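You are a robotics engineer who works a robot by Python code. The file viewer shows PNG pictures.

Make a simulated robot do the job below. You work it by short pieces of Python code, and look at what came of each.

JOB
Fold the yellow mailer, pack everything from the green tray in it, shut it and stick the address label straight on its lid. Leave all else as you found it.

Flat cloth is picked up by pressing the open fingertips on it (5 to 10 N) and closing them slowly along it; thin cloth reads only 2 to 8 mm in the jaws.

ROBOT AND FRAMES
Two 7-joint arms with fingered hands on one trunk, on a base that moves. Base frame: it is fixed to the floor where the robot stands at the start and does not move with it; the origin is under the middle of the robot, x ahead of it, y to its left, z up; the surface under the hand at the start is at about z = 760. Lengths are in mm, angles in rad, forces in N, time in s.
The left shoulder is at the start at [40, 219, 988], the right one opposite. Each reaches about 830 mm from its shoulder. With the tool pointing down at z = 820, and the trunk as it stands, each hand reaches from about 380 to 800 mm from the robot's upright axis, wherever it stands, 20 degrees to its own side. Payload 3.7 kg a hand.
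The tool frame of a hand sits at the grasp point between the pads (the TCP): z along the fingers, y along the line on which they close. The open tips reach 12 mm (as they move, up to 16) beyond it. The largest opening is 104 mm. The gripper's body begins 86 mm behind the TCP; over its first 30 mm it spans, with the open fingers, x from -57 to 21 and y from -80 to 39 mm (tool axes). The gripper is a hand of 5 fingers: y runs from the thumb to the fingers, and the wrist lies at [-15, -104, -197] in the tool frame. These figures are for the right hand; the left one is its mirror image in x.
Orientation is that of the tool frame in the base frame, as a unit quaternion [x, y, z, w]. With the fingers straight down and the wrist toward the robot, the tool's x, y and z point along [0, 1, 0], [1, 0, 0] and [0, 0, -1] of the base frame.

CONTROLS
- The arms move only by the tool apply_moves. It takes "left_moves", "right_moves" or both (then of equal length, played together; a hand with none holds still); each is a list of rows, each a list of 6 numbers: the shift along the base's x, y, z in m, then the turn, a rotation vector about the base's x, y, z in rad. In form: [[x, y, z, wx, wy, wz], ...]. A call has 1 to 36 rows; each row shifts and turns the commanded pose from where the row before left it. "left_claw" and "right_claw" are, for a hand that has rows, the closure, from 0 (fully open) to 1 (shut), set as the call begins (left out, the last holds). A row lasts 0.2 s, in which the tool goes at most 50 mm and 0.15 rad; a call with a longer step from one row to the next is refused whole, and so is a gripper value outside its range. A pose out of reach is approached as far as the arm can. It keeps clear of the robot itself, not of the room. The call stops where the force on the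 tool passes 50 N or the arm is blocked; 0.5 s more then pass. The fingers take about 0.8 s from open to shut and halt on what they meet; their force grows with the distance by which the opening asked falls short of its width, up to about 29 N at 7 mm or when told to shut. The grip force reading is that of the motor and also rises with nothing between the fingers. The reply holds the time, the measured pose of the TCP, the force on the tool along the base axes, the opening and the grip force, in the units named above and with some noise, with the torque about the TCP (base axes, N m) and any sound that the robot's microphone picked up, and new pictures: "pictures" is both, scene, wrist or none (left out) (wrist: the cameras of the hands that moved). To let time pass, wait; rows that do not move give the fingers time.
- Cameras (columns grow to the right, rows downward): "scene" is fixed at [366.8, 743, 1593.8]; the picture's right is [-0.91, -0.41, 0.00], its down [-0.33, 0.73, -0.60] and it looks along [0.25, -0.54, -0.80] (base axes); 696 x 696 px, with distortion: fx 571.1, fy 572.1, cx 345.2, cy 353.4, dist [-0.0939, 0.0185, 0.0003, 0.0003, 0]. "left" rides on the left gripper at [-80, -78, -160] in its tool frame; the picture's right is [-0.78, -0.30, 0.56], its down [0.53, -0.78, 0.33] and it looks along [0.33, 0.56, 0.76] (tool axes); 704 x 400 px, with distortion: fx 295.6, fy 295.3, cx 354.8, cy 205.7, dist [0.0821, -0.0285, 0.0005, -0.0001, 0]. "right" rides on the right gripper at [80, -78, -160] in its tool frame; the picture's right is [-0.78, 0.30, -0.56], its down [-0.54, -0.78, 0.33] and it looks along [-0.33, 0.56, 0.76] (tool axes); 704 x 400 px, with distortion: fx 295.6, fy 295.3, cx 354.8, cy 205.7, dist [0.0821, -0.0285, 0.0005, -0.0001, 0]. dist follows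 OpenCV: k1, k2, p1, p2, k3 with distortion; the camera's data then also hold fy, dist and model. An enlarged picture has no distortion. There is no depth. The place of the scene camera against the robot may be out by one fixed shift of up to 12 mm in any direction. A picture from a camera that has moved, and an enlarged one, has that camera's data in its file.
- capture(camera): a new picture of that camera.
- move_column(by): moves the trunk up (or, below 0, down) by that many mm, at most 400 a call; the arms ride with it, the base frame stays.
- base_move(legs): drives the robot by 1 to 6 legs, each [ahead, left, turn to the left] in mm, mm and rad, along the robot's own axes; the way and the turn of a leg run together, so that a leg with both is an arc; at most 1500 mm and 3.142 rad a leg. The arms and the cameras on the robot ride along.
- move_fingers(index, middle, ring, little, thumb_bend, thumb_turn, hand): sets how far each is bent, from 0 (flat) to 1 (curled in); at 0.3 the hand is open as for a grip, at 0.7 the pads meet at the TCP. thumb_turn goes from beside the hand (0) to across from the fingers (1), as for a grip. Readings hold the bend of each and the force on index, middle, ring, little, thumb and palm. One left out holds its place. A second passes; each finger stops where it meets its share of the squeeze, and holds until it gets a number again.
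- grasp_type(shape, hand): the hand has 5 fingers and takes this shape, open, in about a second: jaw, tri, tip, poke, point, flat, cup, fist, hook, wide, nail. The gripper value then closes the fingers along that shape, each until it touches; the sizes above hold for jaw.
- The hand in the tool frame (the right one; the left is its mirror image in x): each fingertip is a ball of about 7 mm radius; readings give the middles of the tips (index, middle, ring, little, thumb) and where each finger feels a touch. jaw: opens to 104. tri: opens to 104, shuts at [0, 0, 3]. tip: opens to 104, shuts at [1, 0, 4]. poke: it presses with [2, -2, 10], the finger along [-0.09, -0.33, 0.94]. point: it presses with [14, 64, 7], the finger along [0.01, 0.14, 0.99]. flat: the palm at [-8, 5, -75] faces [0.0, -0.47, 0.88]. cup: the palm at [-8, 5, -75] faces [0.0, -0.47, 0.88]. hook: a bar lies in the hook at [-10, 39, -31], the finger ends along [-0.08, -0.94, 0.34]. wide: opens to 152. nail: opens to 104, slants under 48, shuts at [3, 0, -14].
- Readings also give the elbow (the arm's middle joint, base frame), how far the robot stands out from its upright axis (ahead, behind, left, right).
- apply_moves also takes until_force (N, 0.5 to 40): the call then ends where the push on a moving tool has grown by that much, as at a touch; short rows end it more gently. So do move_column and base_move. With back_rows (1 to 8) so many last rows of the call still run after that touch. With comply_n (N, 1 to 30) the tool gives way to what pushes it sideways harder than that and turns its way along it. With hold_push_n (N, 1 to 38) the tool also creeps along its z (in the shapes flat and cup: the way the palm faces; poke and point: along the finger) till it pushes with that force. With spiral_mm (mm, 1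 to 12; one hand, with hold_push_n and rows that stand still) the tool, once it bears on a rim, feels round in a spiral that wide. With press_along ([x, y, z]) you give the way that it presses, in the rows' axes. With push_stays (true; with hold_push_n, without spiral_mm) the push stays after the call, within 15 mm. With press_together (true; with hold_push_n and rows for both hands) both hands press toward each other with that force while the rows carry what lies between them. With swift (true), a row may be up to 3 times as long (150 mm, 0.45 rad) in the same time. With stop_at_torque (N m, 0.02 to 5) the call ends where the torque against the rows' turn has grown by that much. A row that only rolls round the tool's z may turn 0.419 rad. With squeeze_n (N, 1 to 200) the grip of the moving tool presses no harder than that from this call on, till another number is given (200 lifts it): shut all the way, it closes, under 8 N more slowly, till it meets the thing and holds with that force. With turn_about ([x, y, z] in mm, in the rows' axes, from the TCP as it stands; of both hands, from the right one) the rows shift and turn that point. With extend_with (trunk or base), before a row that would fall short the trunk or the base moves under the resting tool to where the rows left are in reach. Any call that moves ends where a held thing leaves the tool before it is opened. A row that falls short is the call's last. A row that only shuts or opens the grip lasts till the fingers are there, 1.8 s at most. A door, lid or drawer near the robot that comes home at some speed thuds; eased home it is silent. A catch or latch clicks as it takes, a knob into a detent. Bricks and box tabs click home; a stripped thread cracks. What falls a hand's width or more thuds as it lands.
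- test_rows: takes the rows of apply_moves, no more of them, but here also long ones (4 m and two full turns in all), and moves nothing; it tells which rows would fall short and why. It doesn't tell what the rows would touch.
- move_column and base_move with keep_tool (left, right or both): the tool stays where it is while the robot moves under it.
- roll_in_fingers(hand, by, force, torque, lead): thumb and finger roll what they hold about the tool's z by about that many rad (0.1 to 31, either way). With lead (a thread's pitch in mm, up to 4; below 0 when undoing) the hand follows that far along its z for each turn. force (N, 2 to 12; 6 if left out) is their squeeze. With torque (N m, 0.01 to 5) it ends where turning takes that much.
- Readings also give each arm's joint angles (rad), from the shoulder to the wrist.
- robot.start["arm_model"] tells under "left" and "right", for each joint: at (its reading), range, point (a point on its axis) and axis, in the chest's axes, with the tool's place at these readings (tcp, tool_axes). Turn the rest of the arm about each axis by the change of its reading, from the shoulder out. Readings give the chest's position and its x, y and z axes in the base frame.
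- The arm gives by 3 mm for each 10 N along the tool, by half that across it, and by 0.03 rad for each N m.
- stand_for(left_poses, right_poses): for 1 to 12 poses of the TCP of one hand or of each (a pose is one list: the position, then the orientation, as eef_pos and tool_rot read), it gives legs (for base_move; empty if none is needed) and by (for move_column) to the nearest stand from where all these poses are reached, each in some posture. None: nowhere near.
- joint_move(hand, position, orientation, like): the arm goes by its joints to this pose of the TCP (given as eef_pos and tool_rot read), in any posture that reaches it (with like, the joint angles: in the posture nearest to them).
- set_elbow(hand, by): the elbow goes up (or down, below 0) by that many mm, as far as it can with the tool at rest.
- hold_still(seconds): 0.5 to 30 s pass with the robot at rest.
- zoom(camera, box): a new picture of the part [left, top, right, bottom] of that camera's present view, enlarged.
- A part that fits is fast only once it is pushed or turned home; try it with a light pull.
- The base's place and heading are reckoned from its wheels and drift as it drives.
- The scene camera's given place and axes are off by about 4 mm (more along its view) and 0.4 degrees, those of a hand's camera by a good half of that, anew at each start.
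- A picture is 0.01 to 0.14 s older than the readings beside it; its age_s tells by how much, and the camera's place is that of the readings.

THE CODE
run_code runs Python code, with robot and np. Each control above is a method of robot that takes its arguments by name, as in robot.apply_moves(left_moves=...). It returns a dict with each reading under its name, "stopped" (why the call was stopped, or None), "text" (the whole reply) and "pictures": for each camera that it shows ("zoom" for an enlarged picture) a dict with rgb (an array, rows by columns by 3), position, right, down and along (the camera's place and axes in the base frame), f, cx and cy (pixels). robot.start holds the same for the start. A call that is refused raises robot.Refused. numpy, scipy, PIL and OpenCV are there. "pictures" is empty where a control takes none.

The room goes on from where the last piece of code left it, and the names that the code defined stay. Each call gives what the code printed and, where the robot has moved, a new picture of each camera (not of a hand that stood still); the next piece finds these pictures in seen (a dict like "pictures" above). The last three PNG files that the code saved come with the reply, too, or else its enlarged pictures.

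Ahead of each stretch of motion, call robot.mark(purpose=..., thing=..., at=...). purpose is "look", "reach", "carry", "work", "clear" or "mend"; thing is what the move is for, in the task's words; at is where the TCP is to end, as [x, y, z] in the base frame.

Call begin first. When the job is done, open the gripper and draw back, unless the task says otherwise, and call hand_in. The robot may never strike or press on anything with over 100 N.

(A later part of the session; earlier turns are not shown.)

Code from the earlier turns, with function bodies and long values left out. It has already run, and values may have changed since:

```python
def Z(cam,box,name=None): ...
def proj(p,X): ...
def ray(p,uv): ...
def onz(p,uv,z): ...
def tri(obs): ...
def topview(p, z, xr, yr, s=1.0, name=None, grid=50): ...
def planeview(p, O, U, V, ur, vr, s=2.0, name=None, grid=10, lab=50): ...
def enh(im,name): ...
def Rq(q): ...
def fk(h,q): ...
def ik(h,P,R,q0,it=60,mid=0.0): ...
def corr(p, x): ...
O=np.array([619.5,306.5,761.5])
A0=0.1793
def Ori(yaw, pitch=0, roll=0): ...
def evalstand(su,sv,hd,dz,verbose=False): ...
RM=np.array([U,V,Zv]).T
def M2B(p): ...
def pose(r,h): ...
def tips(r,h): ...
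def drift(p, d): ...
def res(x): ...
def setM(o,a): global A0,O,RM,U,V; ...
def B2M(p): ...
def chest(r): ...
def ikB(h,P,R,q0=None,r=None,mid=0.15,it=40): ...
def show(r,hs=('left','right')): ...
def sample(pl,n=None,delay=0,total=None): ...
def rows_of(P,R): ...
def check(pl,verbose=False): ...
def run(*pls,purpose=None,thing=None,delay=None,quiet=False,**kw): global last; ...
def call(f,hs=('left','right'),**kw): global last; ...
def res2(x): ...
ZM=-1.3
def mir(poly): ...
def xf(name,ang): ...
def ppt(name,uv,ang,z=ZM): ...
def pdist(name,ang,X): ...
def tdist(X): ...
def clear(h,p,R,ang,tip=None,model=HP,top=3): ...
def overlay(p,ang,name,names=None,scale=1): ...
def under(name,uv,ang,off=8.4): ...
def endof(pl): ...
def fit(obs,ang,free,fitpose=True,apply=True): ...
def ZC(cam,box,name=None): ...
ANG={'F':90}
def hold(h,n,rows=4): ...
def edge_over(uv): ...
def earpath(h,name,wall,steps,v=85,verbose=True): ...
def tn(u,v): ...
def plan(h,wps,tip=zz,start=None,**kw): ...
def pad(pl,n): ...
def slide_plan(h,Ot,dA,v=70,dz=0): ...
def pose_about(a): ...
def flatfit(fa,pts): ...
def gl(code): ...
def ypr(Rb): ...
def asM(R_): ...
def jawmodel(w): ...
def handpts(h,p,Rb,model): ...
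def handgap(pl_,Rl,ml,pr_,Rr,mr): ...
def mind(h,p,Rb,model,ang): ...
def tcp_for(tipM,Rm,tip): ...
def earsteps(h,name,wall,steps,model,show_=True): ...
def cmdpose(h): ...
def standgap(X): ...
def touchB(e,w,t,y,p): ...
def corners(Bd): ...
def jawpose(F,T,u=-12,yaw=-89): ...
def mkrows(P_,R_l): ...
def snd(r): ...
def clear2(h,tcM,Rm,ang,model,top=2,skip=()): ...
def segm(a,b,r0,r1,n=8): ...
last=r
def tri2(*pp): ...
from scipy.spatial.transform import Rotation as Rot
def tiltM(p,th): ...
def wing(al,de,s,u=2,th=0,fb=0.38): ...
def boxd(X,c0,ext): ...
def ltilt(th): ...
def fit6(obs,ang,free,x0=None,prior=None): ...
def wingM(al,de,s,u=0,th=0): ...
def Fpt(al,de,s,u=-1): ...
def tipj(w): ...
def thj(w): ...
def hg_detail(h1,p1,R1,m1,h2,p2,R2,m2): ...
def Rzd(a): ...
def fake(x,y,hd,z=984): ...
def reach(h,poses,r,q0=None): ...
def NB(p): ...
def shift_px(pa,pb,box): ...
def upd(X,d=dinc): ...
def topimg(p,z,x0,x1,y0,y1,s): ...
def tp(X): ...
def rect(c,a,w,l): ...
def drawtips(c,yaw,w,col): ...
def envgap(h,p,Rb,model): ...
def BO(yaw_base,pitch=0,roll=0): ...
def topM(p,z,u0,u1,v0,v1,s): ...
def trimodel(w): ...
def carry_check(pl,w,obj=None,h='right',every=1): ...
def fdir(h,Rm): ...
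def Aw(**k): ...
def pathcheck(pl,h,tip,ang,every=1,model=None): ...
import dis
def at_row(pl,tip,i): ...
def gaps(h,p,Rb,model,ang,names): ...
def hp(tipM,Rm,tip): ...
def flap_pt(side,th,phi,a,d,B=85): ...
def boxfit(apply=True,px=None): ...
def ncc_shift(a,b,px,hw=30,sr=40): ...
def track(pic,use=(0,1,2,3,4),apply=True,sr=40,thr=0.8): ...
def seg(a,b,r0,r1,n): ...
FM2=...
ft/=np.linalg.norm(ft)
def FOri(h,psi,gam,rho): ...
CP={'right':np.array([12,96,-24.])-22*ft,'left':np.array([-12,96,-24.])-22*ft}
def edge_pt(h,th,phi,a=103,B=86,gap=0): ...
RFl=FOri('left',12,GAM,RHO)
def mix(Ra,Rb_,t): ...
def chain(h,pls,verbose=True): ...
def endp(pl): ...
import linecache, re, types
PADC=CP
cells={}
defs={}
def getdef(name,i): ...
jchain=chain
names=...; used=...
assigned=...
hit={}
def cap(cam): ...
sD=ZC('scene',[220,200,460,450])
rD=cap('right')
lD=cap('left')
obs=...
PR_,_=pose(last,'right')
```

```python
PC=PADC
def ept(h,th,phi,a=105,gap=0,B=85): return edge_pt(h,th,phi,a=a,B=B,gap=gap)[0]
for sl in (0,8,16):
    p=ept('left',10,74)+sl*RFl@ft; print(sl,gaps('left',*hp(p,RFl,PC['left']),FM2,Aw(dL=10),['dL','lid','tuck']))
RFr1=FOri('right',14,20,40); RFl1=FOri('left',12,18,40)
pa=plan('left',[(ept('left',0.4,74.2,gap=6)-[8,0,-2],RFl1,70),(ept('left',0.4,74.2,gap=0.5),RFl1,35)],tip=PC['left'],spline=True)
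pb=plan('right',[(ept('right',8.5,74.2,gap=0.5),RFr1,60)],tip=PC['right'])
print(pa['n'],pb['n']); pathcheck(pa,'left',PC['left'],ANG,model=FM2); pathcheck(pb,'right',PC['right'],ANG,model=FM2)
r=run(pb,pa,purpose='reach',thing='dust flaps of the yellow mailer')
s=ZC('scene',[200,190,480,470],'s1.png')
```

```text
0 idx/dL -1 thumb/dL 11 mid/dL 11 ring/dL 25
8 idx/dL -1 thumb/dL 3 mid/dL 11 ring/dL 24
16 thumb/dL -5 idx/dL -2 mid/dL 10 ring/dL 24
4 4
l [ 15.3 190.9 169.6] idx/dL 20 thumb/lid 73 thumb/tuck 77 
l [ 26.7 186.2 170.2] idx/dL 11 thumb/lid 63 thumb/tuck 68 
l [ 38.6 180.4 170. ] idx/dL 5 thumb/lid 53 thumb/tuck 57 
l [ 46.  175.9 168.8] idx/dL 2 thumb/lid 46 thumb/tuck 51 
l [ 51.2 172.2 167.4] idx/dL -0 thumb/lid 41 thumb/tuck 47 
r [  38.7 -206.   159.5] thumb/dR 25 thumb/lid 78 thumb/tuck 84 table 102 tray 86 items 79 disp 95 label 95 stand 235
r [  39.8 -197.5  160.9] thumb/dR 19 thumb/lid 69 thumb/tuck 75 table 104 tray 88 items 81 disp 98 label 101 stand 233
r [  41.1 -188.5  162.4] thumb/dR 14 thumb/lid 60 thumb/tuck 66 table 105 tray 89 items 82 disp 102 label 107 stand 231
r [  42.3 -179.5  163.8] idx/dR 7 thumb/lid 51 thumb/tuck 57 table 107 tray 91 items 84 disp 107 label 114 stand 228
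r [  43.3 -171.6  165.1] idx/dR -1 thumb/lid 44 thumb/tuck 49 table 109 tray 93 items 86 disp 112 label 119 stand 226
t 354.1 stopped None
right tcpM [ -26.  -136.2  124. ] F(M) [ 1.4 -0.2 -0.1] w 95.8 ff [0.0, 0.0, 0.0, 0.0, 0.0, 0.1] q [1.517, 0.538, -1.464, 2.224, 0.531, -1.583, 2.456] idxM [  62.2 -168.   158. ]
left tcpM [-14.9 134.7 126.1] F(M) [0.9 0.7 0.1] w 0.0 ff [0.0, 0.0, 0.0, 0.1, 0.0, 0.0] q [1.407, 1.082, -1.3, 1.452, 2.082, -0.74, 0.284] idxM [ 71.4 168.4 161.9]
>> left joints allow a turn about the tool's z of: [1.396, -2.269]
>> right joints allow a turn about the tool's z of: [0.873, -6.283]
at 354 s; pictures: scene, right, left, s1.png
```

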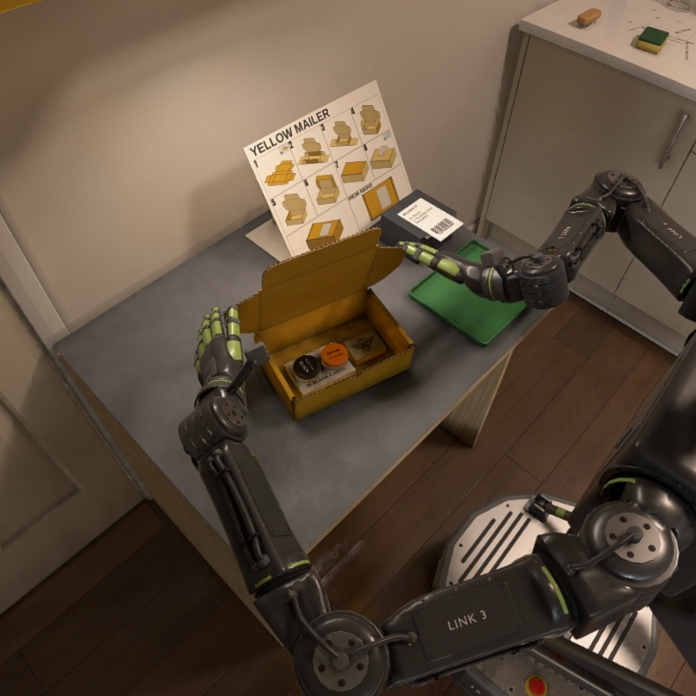

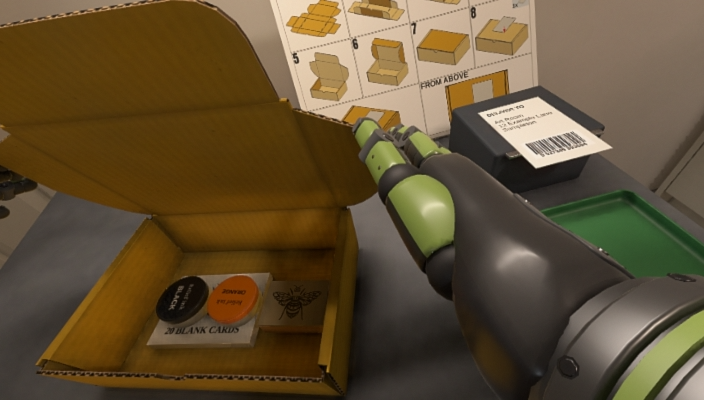

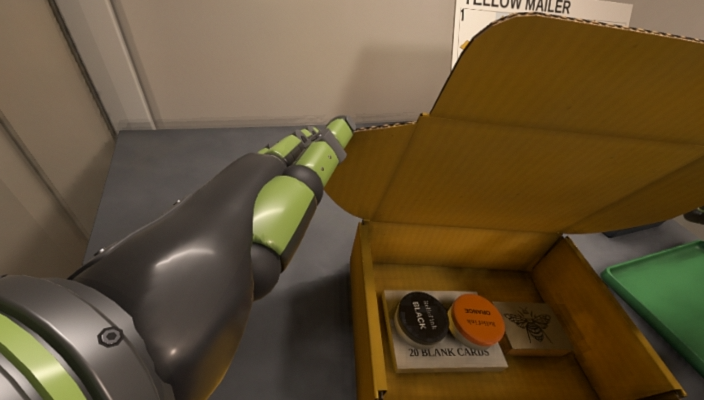

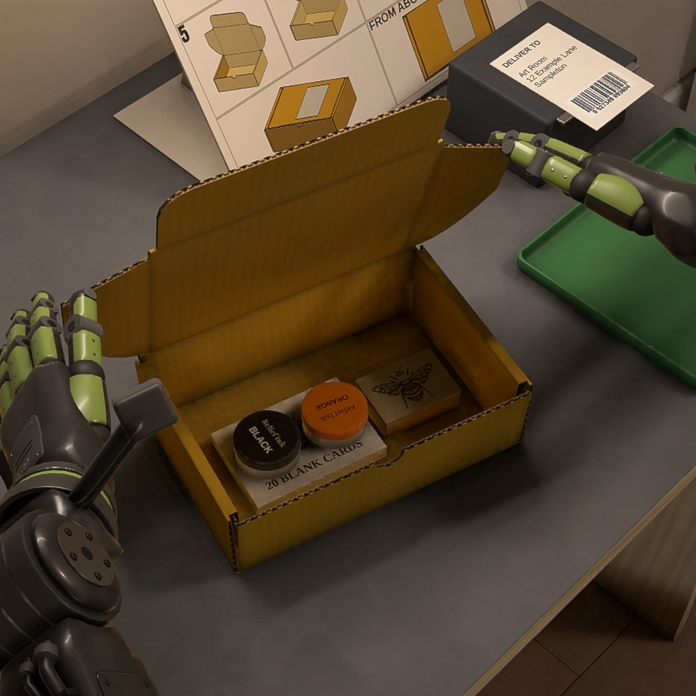

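```python
pa=plan('left',[(ept('left',th,ph,gap=g),RFl1,22) for th,ph,g in ((4,74,-4),(18,73.5,-7),(33,73.5,-8))],tip=PC['left'],spline=True)
pb=plan('right',[(ept('right',th,ph,gap=g),RFr1,22) for th,ph,g in ((11,74,-4),(21,73.5,-7),(33,73.5,-8))],tip=PC['right'],spline=True)
print(pa['n'],pb['n'])
r=run(pb,pa,purpose='work',thing='fold both dust flaps of the yellow mailer')
for h in ('left','right'): print(last[h+'_fingertips'],last.get(h+'_touch'))
s=ZC('scene',[200,190,480,470],'s1.png')
```

```text
9 7
t 356.4 stopped None
right tcpM [ -47.8 -122.   117.5] F(M) [ 0.2 -5.3 -0.6] w 95.8 ff [5.0, 0.0, 0.0, 0.0, 0.1, 0.0] q [1.497, 0.449, -1.473, 2.232, 0.499, -1.679, 2.517] idxM [  40.7 -155.9  150.3]
left tcpM [-45.9 122.1 117.6] F(M) [-0.3  6.5  0.7] w 96.3 ff [6.4, 0.0, 0.0, 0.1, 0.1, 0.1] q [1.377, 1.19, -1.316, 1.632, 2.025, -0.663, 0.377] idxM [ 40.2 160.5 153.7]
>> left joints allow a turn about the tool's z of: [1.745, -2.443]
>> right joints allow a turn about the tool's z of: [0.873, -6.283]
[[-10.3, 97.0, -26.4], [11.0, 106.0, -19.9], [32.3, 97.8, -23.3], [55.2, 75.0, -36.9], [-40.1, 55.9, -46.6]] [[-13.9, 81.1, -36.1], None, None, None, None]
[[10.9, 96.5, -25.0], [-11.4, 105.9, -19.0], [-32.9, 96.3, -24.2], [-55.0, 76.2, -36.0], [41.1, 55.8, -47.2]] [[13.8, 78.5, -37.9], None, None, None, None]
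at 357 s; pictures: scene, right, left, s1.png
```

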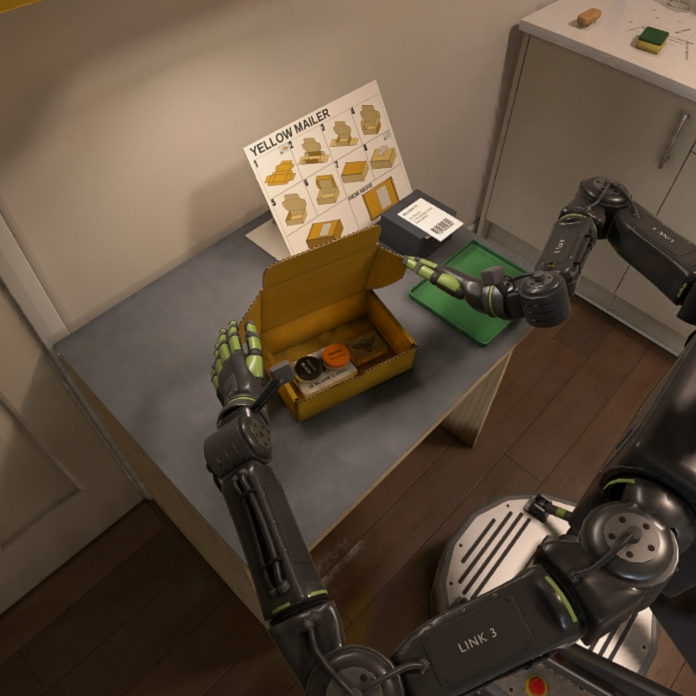

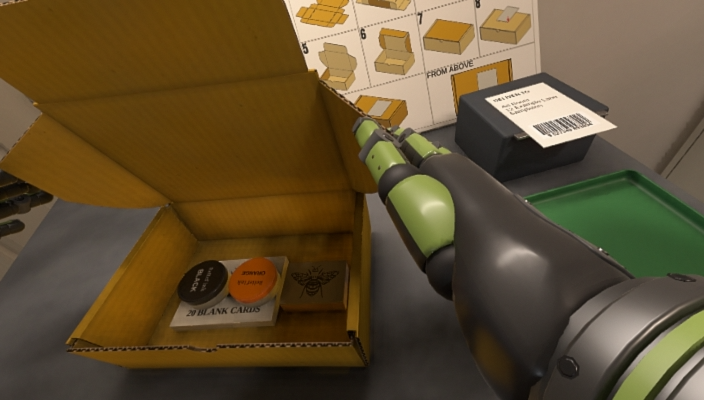

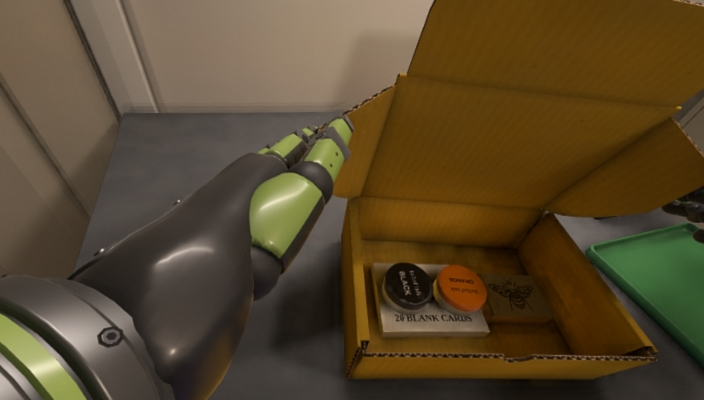

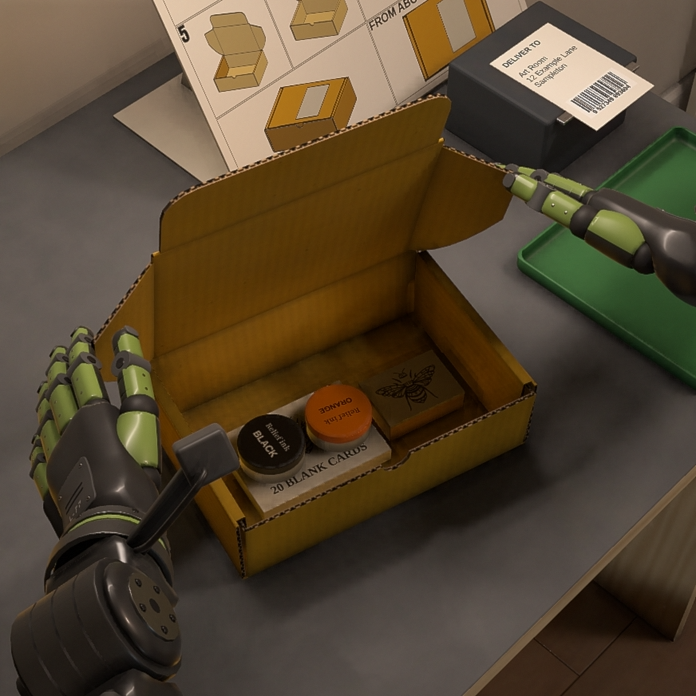

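```python
sE=s; rE=cap('right'); lE=cap('left')
obs=[(sE,'oL',(-75.4,183.5),ZM,(239,527)),(sE,'oL',(-75.4,115.1),ZM,(245,575)),(sE,'oR',(-75.4,-183.5),ZM,(535,389)),(sE,'oR',(-75.4,-115.1),ZM,(526,441)),(sE,'oR',(75.4,-183.5),ZM,(427,250)),
(sE,'lid',(286.6,105.1),ZM,(154,253)),(sE,'lid',(286.6,-105.1),ZM,(443,141)),(rE,'lid',(286.6,-105.1),ZM,(317,71)),(rE,'dR',(206,-163.4),ZM,(378,186)),(rE,'dL',(260,163.4),ZM,(1,165)),(lE,'dL',(206,163.4),ZM,(333,190)),(sE,'dL',(260,163.4),ZM,(95,344))]
ANG.update(dL=38,dR=38)
fit(obs,ANG,['lid','dR','dL'],True,True)
def touchM(h,i=0):
    P,Rb=pose(last,h); t_=last.get(h+'_touch'); return None if not t_ or t_[i] is None else B2M(P+Rb@np.array(t_[i]))
def inpanel(n,X,an=None):
    Rf,t=xf(n,an or ANG); return Rf.T@(X-t)-[0,0,ZM]
for h,n_ in (('left','dL'),('right','dR')):
    X=touchM(h); q=inpanel(n_,X); P,Rb=cmdpose(h); print(h,X.round(1),'a,d,n',round(q[0]-142.3,1),round(abs(q[1])-105.1,1),round(q[2],1),'cmd',B2M(P+Rb@PC[h]).round(1),'edge',ppt(n_,(142.3+105,np.sign(q[1])*163.4),ANG)[0].round(1))
overlay(rE,ANG,'or.png',scale=2,names=['lid','tuck','dL','dR','B','oL','oR']); overlay(lE,ANG,'ol.png',scale=2,names=['lid','tuck','dL','dR','B','oL','oR','F'])
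```

```text
shift(M) [-4.7 -2.2  0. ] turn deg 0.25 {'lid': 18.2, 'dR': 53.6, 'dL': 39.6} res mm [ -0.3  -1.9  -0.2   1.3   1.1  -1.    0.6   2.3  -0.7  -1.8  -2.7  -3.2   0.3  -4.3  -0.5  -1.3   3.5   5.   -0.4   5.3 -10.3  -6.5   8.5  -0. ]
left [ 28.1 162.3 161.1] a,d,n 104.1 62.6 -14.1 cmd [ 25.3 155.3 158.1] edge [ 20.  150.  160.2]
right [  24.6 -156.3  159.8] a,d,n 103.6 56.8 -21.8 cmd [  23.5 -151.6  158. ] edge [  10.5 -139.7  157.9]
at 357 s; pictures: scene, or.png, ol.png
```

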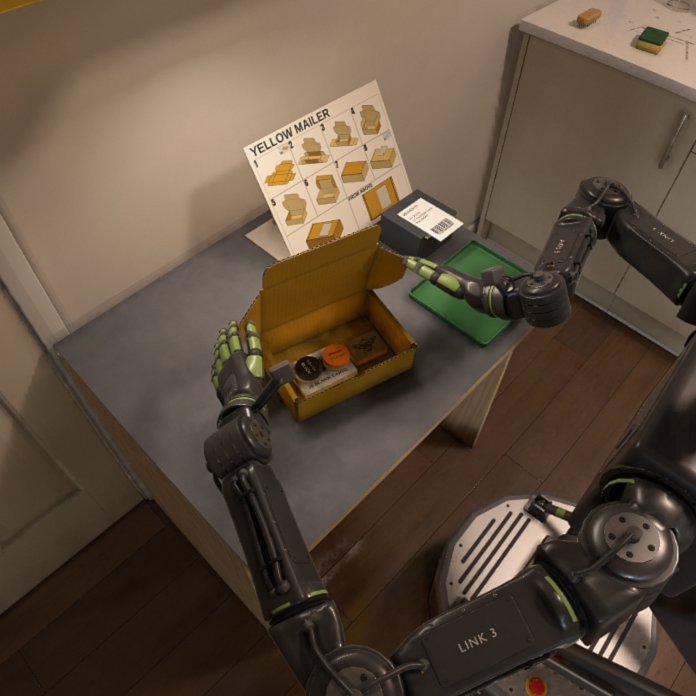

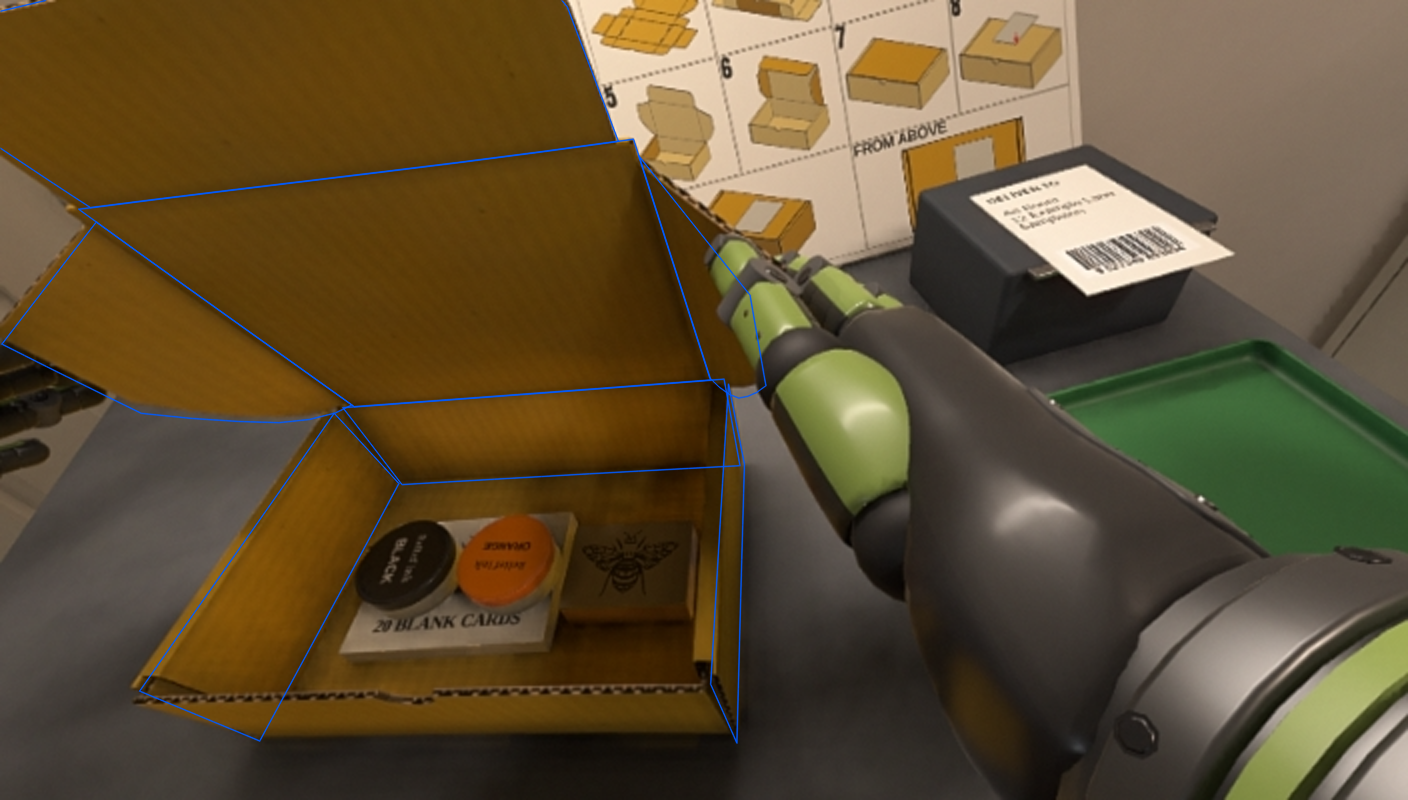

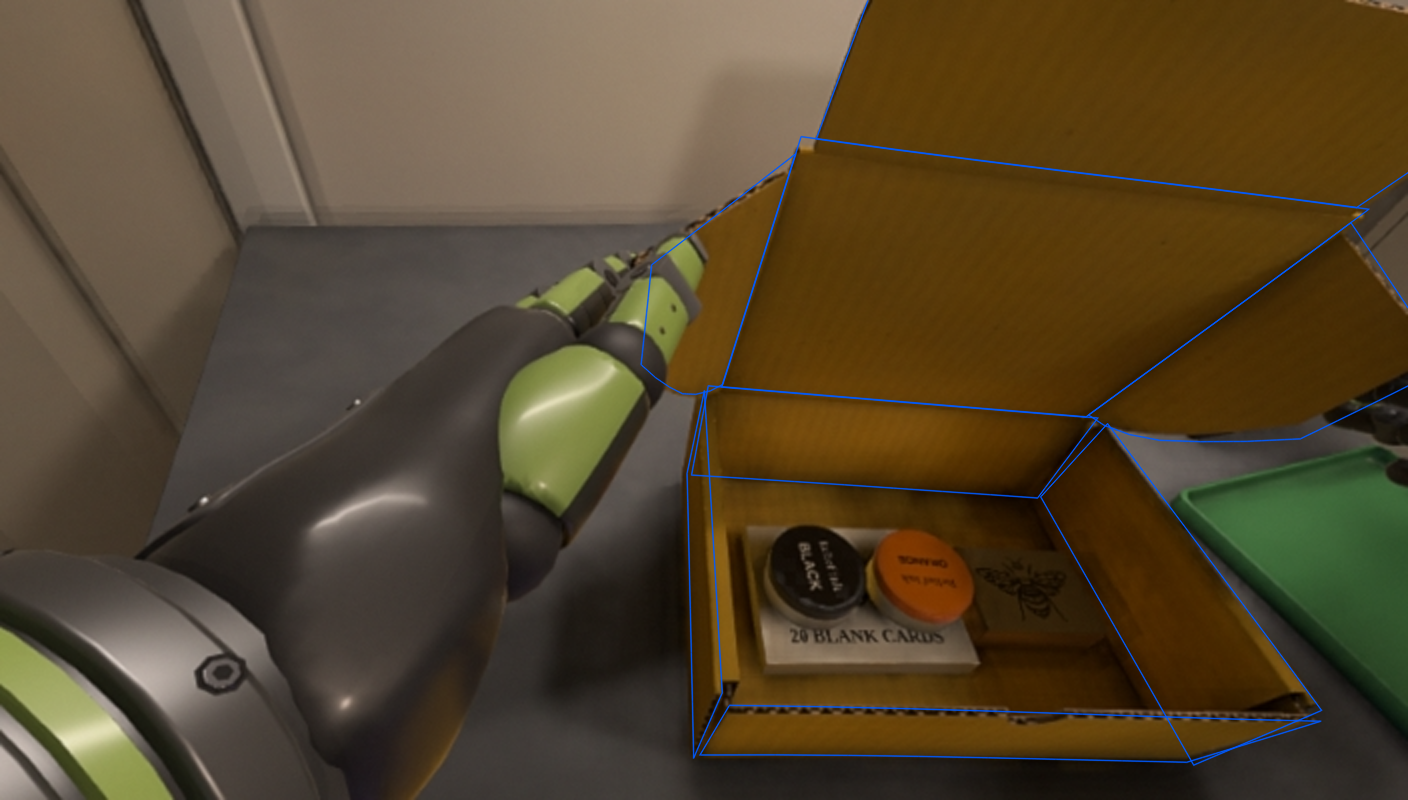

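```python
fit(obs[:8],ANG,['lid'],True,True)
ANG.update(dL=32,dR=32)
z1=ZC('scene',[205,275,305,375]); z2=ZC('scene',[350,220,450,320])
overlay(z1,ANG,'o1.png',names=['dL','lid']); overlay(z2,ANG,'o2.png',names=['dR','lid'])
z3=ZC('right',[0,60,220,280]); overlay(z3,ANG,'o3.png',names=['dL','lid'])
```

```text
shift(M) [-0.1  0.2  0. ] turn deg 0.16 {'lid': 19.7} res mm [-0.1 -1.6  0.   1.7  1.  -1.1  0.5  2.2 -1.2 -1.8 -1.2  0.   1.7 -1.5 -1.1  1.2]
at 357 s; pictures: o1.png, o2.png, o3.png
```

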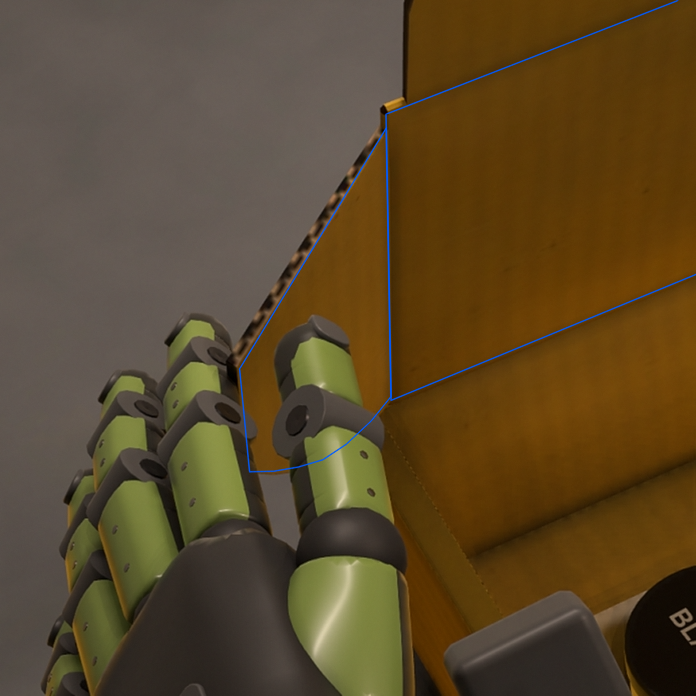

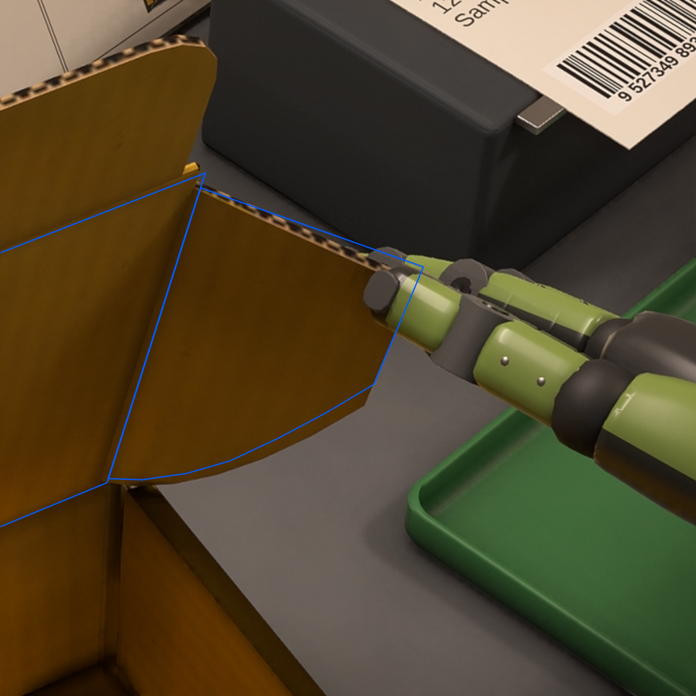

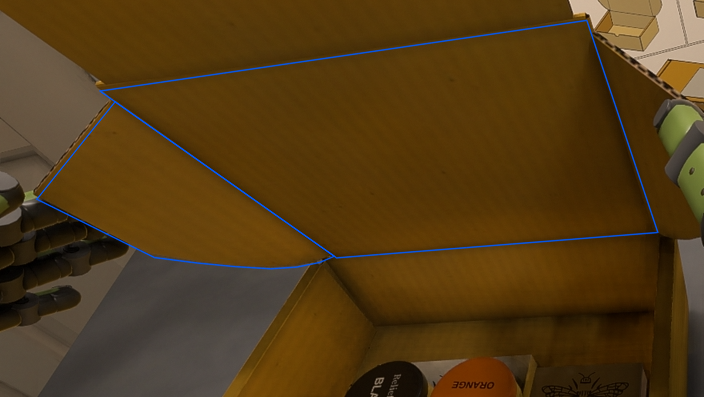

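```python
ANG.update(dL=30,dR=40)
def Rz_(d): return Rot.from_euler('z',d,degrees=True).as_matrix()
def sq(h,th,phi,psi,dl,gap=-8.5,du=3,gam=None,B=85):
    gam=gam if gam is not None else (20 if h=='right' else 18)
    return Rz_(dl)@(ept(h,th,phi,gap=gap,B=B)+[du,0,0]),Rz_(dl)@FOri(h,psi,gam,40)
W={'right':[(52,75.5,12,4),(72,75.5,9,10),(90,75.5,6,16)],'left':[(50,75.5,9,4),(71,75.5,6,10),(90,75.5,4,16)]}
pls={h:plan(h,[(*sq(h,*w_),35) for w_ in W[h]],tip=PC[h],spline=True) for h in W}
for h in W:
    print(pls[h]['n']); check(pls[h])
    p2=plan(h,[(*sq(h,90,60,W[h][-1][2],16),35),(*sq(h,90,47,W[h][-1][2],16),35)],tip=PC[h],start=endp(pls[h]),spline=True)
    jchain(h,[pls[h],p2])
    print(envgap(h,*endp(pls[h]),FM2), envgap(h,*endp(p2),FM2))
cs=np.array([O+RM@Rz_(16)@np.array([u_,v_,20]) for u_ in (-78,78) for v_ in (-117,117)])
print(cs.round(0), boxd(cs,upd([396.,56,760]),[(-3,187),(-3,220),(0,30)]).round(0))
```

```text
8
right rows 8 margin 0.29 err 0.0 elbow z 909
every row is in reach
right fingertips at the last pose, as now bent (base frame): [[613.0, 92.0, 909.0], [613.0, 73.0, 889.0], [594.0, 64.0, 876.0], [563.0, 60.0, 867.0], [583.0, 121.0, 942.0]]
right q [ 1.3  0.4 -1.2  2.1  0.4 -1.6  2.2] worst [0.3 3. ] err 0.0 elbow [ 286. -147.  902.]
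right q [ 1.   0.3 -1.2  2.2  0.2 -1.6  2.1] worst [0.3 3. ] err 0.0 elbow [ 259. -126.  824.]
table 97 tray 102 items 104 disp 166 label 176 stand 217 table 47 tray 68 items 75 disp 175 label 185 stand 220
12
left rows 12 margin 0.27 err 0.0 elbow z 954
every row is in reach
left fingertips at the last pose, as now bent (base frame): [[685.0, 284.0, 910.0], [697.0, 297.0, 890.0], [689.0, 316.0, 877.0], [666.0, 338.0, 866.0], [642.0, 280.0, 941.0]]
left q [ 1.2  1.2 -1.2  2.2  0.8 -0.8  1.9] worst [0.3 3. ] err 0.0 elbow [369. 693. 951.]
left q [ 0.9  1.3 -1.1  2.3  0.5 -0.8  1.9] worst [0.2 3. ] err 0.0 elbow [344. 708. 929.]
table 96 tray 328 items 334 disp 394 label 411 stand 218 table 46 tray 307 items 315 disp 391 label 406 stand 221
[[515. 112. 783.]
 [597. 331. 783.]
 [661.  58. 783.]
 [743. 277. 783.]] [ 93. 327. 111. 332.]
at 357 s; pictures: scene
```

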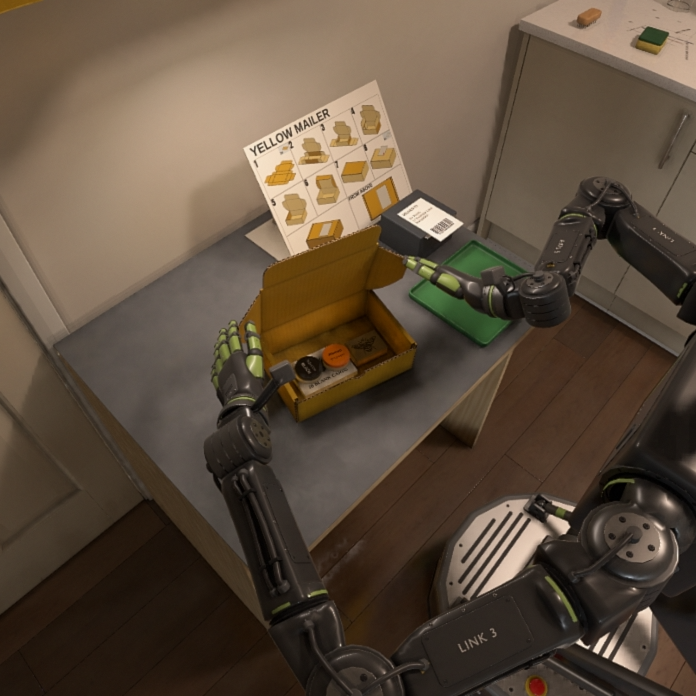

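```python
def sync(fn,n,hs=('right','left'),tip=None,ease=True):
    """fn(h,s)->(pM,Rm) of the tip; start offsets fade out"""
    out=[]; ts=np.linspace(0,1,n+1); ss=(0.6*(1-np.cos(np.pi*ts))/2+0.4*ts) if ease else ts
    for h in hs:
        T_=tip[h]; P0,Rb0=cmdpose(h); p_n,R_n=fn(h,0.); dp=(P0+Rb0@T_)-M2B(p_n); dR_=Rot.from_matrix(Rb0@(RM@R_n).T).as_rotvec()
        tc=[];rr=[]
        for s_ in ss:
            p_,R_=fn(h,s_); Rb_=Rot.from_rotvec(dR_*(1-s_)).as_matrix()@RM@R_; tc.append(M2B(p_)+dp*(1-s_)-Rb_@T_); rr.append(Rb_)
        out.append(dict(h=h,T=ts,tc=np.array(tc),rr=Rot.from_matrix(np.array(rr)),n=n)); print(h,'start offset',(dp@RM).round(1),np.degrees(np.linalg.norm(dR_)).round(1))
    return out
DL=13
def f1(h,s_):
    psi=np.interp(s_,[0,1],[14,6] if h=='right' else [12,4]); return sq(h,35+54*s_,75.5,psi,DL*s_)
pb,pa=sync(f1,12,tip=PC)
check(pb); check(pa)
r=run(pb,pa,purpose='work',thing='fold both dust flaps of the yellow mailer')
for h in ('left','right'): print(last[h+'_fingertips'],last.get(h+'_touch'))
s=ZC('scene',[200,190,480,470],'s1.png')
```

```text
right start offset [-1.3  0.9 -1.7] 0.4
left start offset [ 1.3  2.4 -1.6] 0.8
right rows 12 margin 0.29 err 0.0 elbow z 895
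every row is in reach
right fingertips at the last pose, as now bent (base frame): [[607.0, 92.0, 909.0], [606.0, 73.0, 889.0], [587.0, 65.0, 876.0], [556.0, 63.0, 867.0], [579.0, 123.0, 942.0]]
left rows 12 margin 0.31 err 0.0 elbow z 956
every row is in reach
left fingertips at the last pose, as now bent (base frame): [[690.0, 282.0, 910.0], [703.0, 295.0, 890.0], [696.0, 313.0, 877.0], [674.0, 337.0, 866.0], [647.0, 280.0, 941.0]]
t 360.1 stopped None
right tcpM [-47.4 -74.4 113.8] F(M) [ 0.  -1.2  0.2] w 95.8 ff [2.0, 0.0, 0.1, 0.0, 0.0, 0.0] q [1.489, 0.372, -1.487, 2.117, 0.49, -1.552, 2.45] idxM [ 44.1 -99.6 146.2]
left tcpM [-71.   46.2 113.6] F(M) [-0.9  2.6  0.9] w 0.2 ff [2.1, 0.0, 0.0, 0.0, 0.0, 0.0] q [1.375, 1.26, -1.37, 2.208, 0.813, -0.737, 1.815] idxM [ -2.4 111.7 152.4]
>> left joints allow a turn about the tool's z of: [0.524, -1.92]
>> right joints allow a turn about the tool's z of: [1.047, -6.283]
[[-13.4, 98.0, -26.9], [11.0, 106.0, -19.9], [32.3, 97.8, -23.3], [55.2, 75.0, -36.9], [-40.8, 55.5, -47.0]] [[-17.2, 96.9, -22.5], None, None, None, None]
[[10.9, 96.5, -25.0], [-11.4, 105.9, -19.0], [-32.9, 96.3, -24.2], [-55.0, 76.2, -36.0], [41.1, 55.8, -47.2]] [[14.9, 70.1, -42.8], None, None, None, None]
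at 361 s; pictures: scene, right, left, s1.png
```

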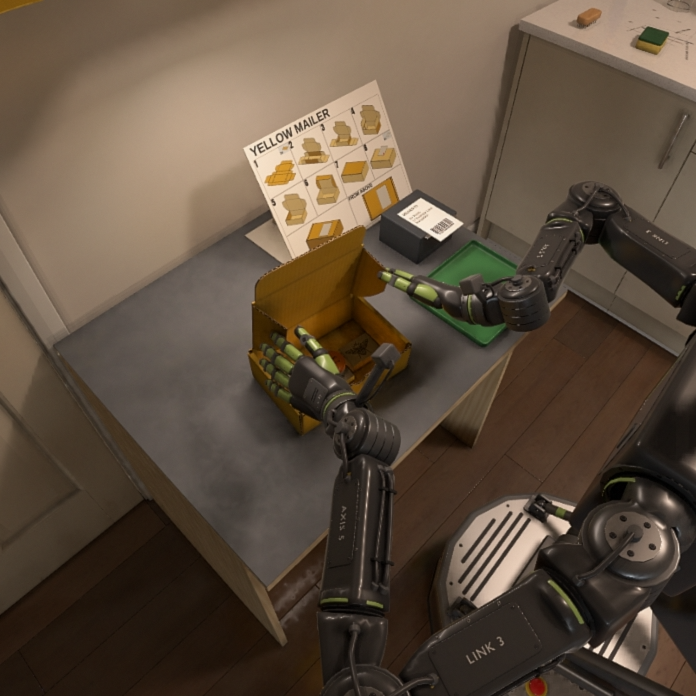

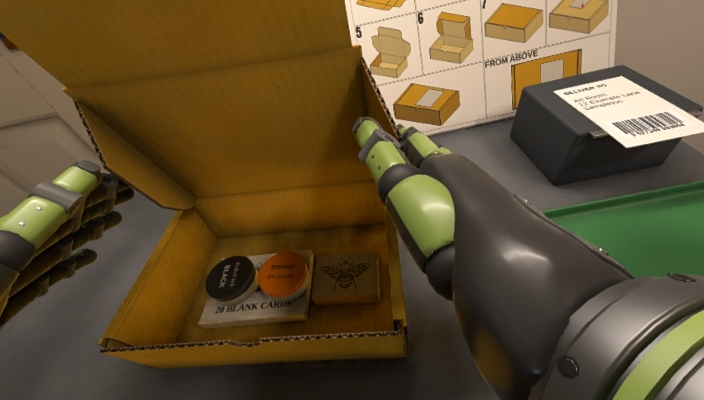

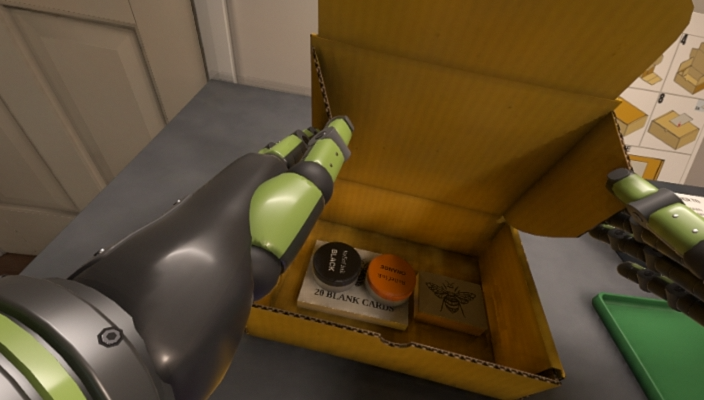

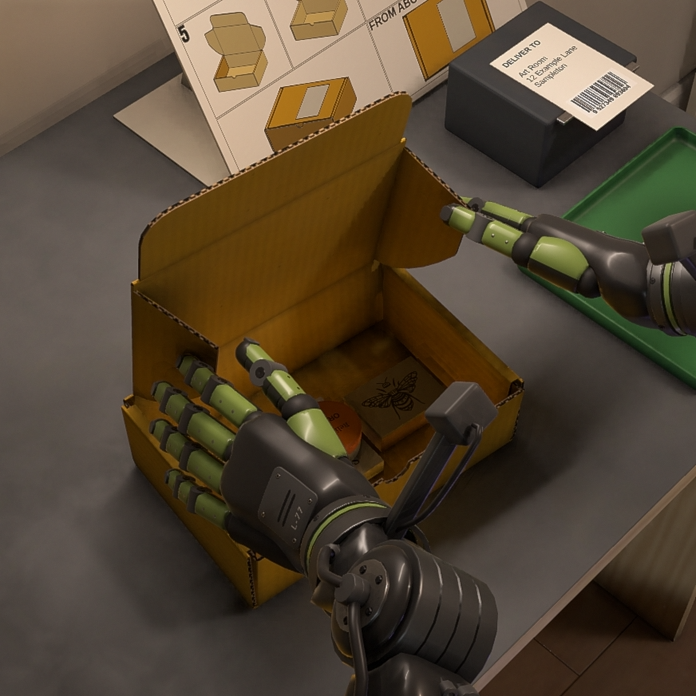

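```python
sF=s; rF=cap('right'); lF=cap('left')
Oold,Aold=O.copy(),A0
setM(O,A0+np.radians(DL))
obs=[(sF,'oL',(-75.4,183.5),ZM,(251,553)),(sF,'oL',(-75.4,115.1),ZM,(256,605)),(sF,'oR',(-75.4,-183.5),ZM,(522,385)),(sF,'oR',(-75.4,-115.1),ZM,(514,439)),(sF,'oR',(75.4,-183.5),ZM,(383,263)),(sF,'oL',(75.4,183.5),ZM,(122,407)),
(sF,'lid',(286.6,105.1),ZM,(132,283)),(sF,'lid',(286.6,-105.1),ZM,(404,139)),(rF,'lid',(286.6,-105.1),ZM,(359,46)),(rF,'lid',(286.6,105.1),ZM,(64,89)),(lF,'lid',(286.6,105.1),ZM,(311,35)),(lF,'lid',(286.6,-105.1),ZM,(618,100)),
(sF,'dL',(260,163.4),ZM,(216,349)),(sF,'dR',(206,-163.4),ZM,(456,255)),(lF,'dR',(206,-163.4),ZM,(585,235))]
ANG.update(dL=105,dR=65)
fit(obs,ANG,['lid','dR','dL'],True,True); print(O,np.degrees(A0))
for h,n_ in (('left','dL'),('right','dR')):
    X=touchM(h); q=inpanel(n_,X); P,Rb=cmdpose(h); print(h,X.round(1),'a,d,n',round(q[0]-142.3,1),round(abs(q[1])-105.1,1),round(q[2],1),'cmd',B2M(P+Rb@PC[h]).round(1),'edge',ppt(n_,(142.3+105,np.sign(q[1])*163.4),ANG)[0].round(1),(RM.T@Rb@ft).round(2), gaps(h,*pose(last,h),FM2,ANG,[n_,'lid','oL','oR']))
overlay(sF,ANG,'ov.png',names=['lid','tuck','dL','dR','B','F','oL','oR']); overlay(rF,ANG,'or.png',scale=2,names=['lid','tuck','dL','dR','B','oL','oR']); overlay(lF,ANG,'ol.png',scale=2,names=['lid','tuck','dL','dR','B','oL','oR','F'])
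```

```text
shift(M) [-5.6 18.3  0. ] turn deg -4.78 {'lid': 17.1, 'dR': 65.9, 'dL': 118.3} res mm [-0.8  2.6 -0.4  2.7 -0.  -1.  -0.7  1.   4.  -5.2  1.8 -1.  -1.2  1.3  0.3  0.3  0.5  0.3  1.   2.6 -1.6 -2.4  1.  -0.1 -0.8 -0.5  1.8 -4.2 -4.2  0.1]
[631.1 213.5 762.6] -28.24181486442727
left [ 22.6  87.5 152.2] a,d,n 95.9 42.1 -2.7 cmd [ -1.   90.7 156.1] edge [  7.9  77.5 158.3] [ 0.9  0.  -0.3] idx/dL -1 mid/dL 12 thumb/dL 17 lit/oL 30
right [   7.3 -124.2  159.3] a,d,n 106.1 55.1 3.6 cmd [  16.8 -124.   153.5] edge [   6.1 -128.9  157.9] [ 0.9  0.2 -0.3] idx/dR -8 mid/dR 1 ring/dR 14 thumb/dR 15
at 361 s; pictures: scene, ov.png, or.png, ol.png
```

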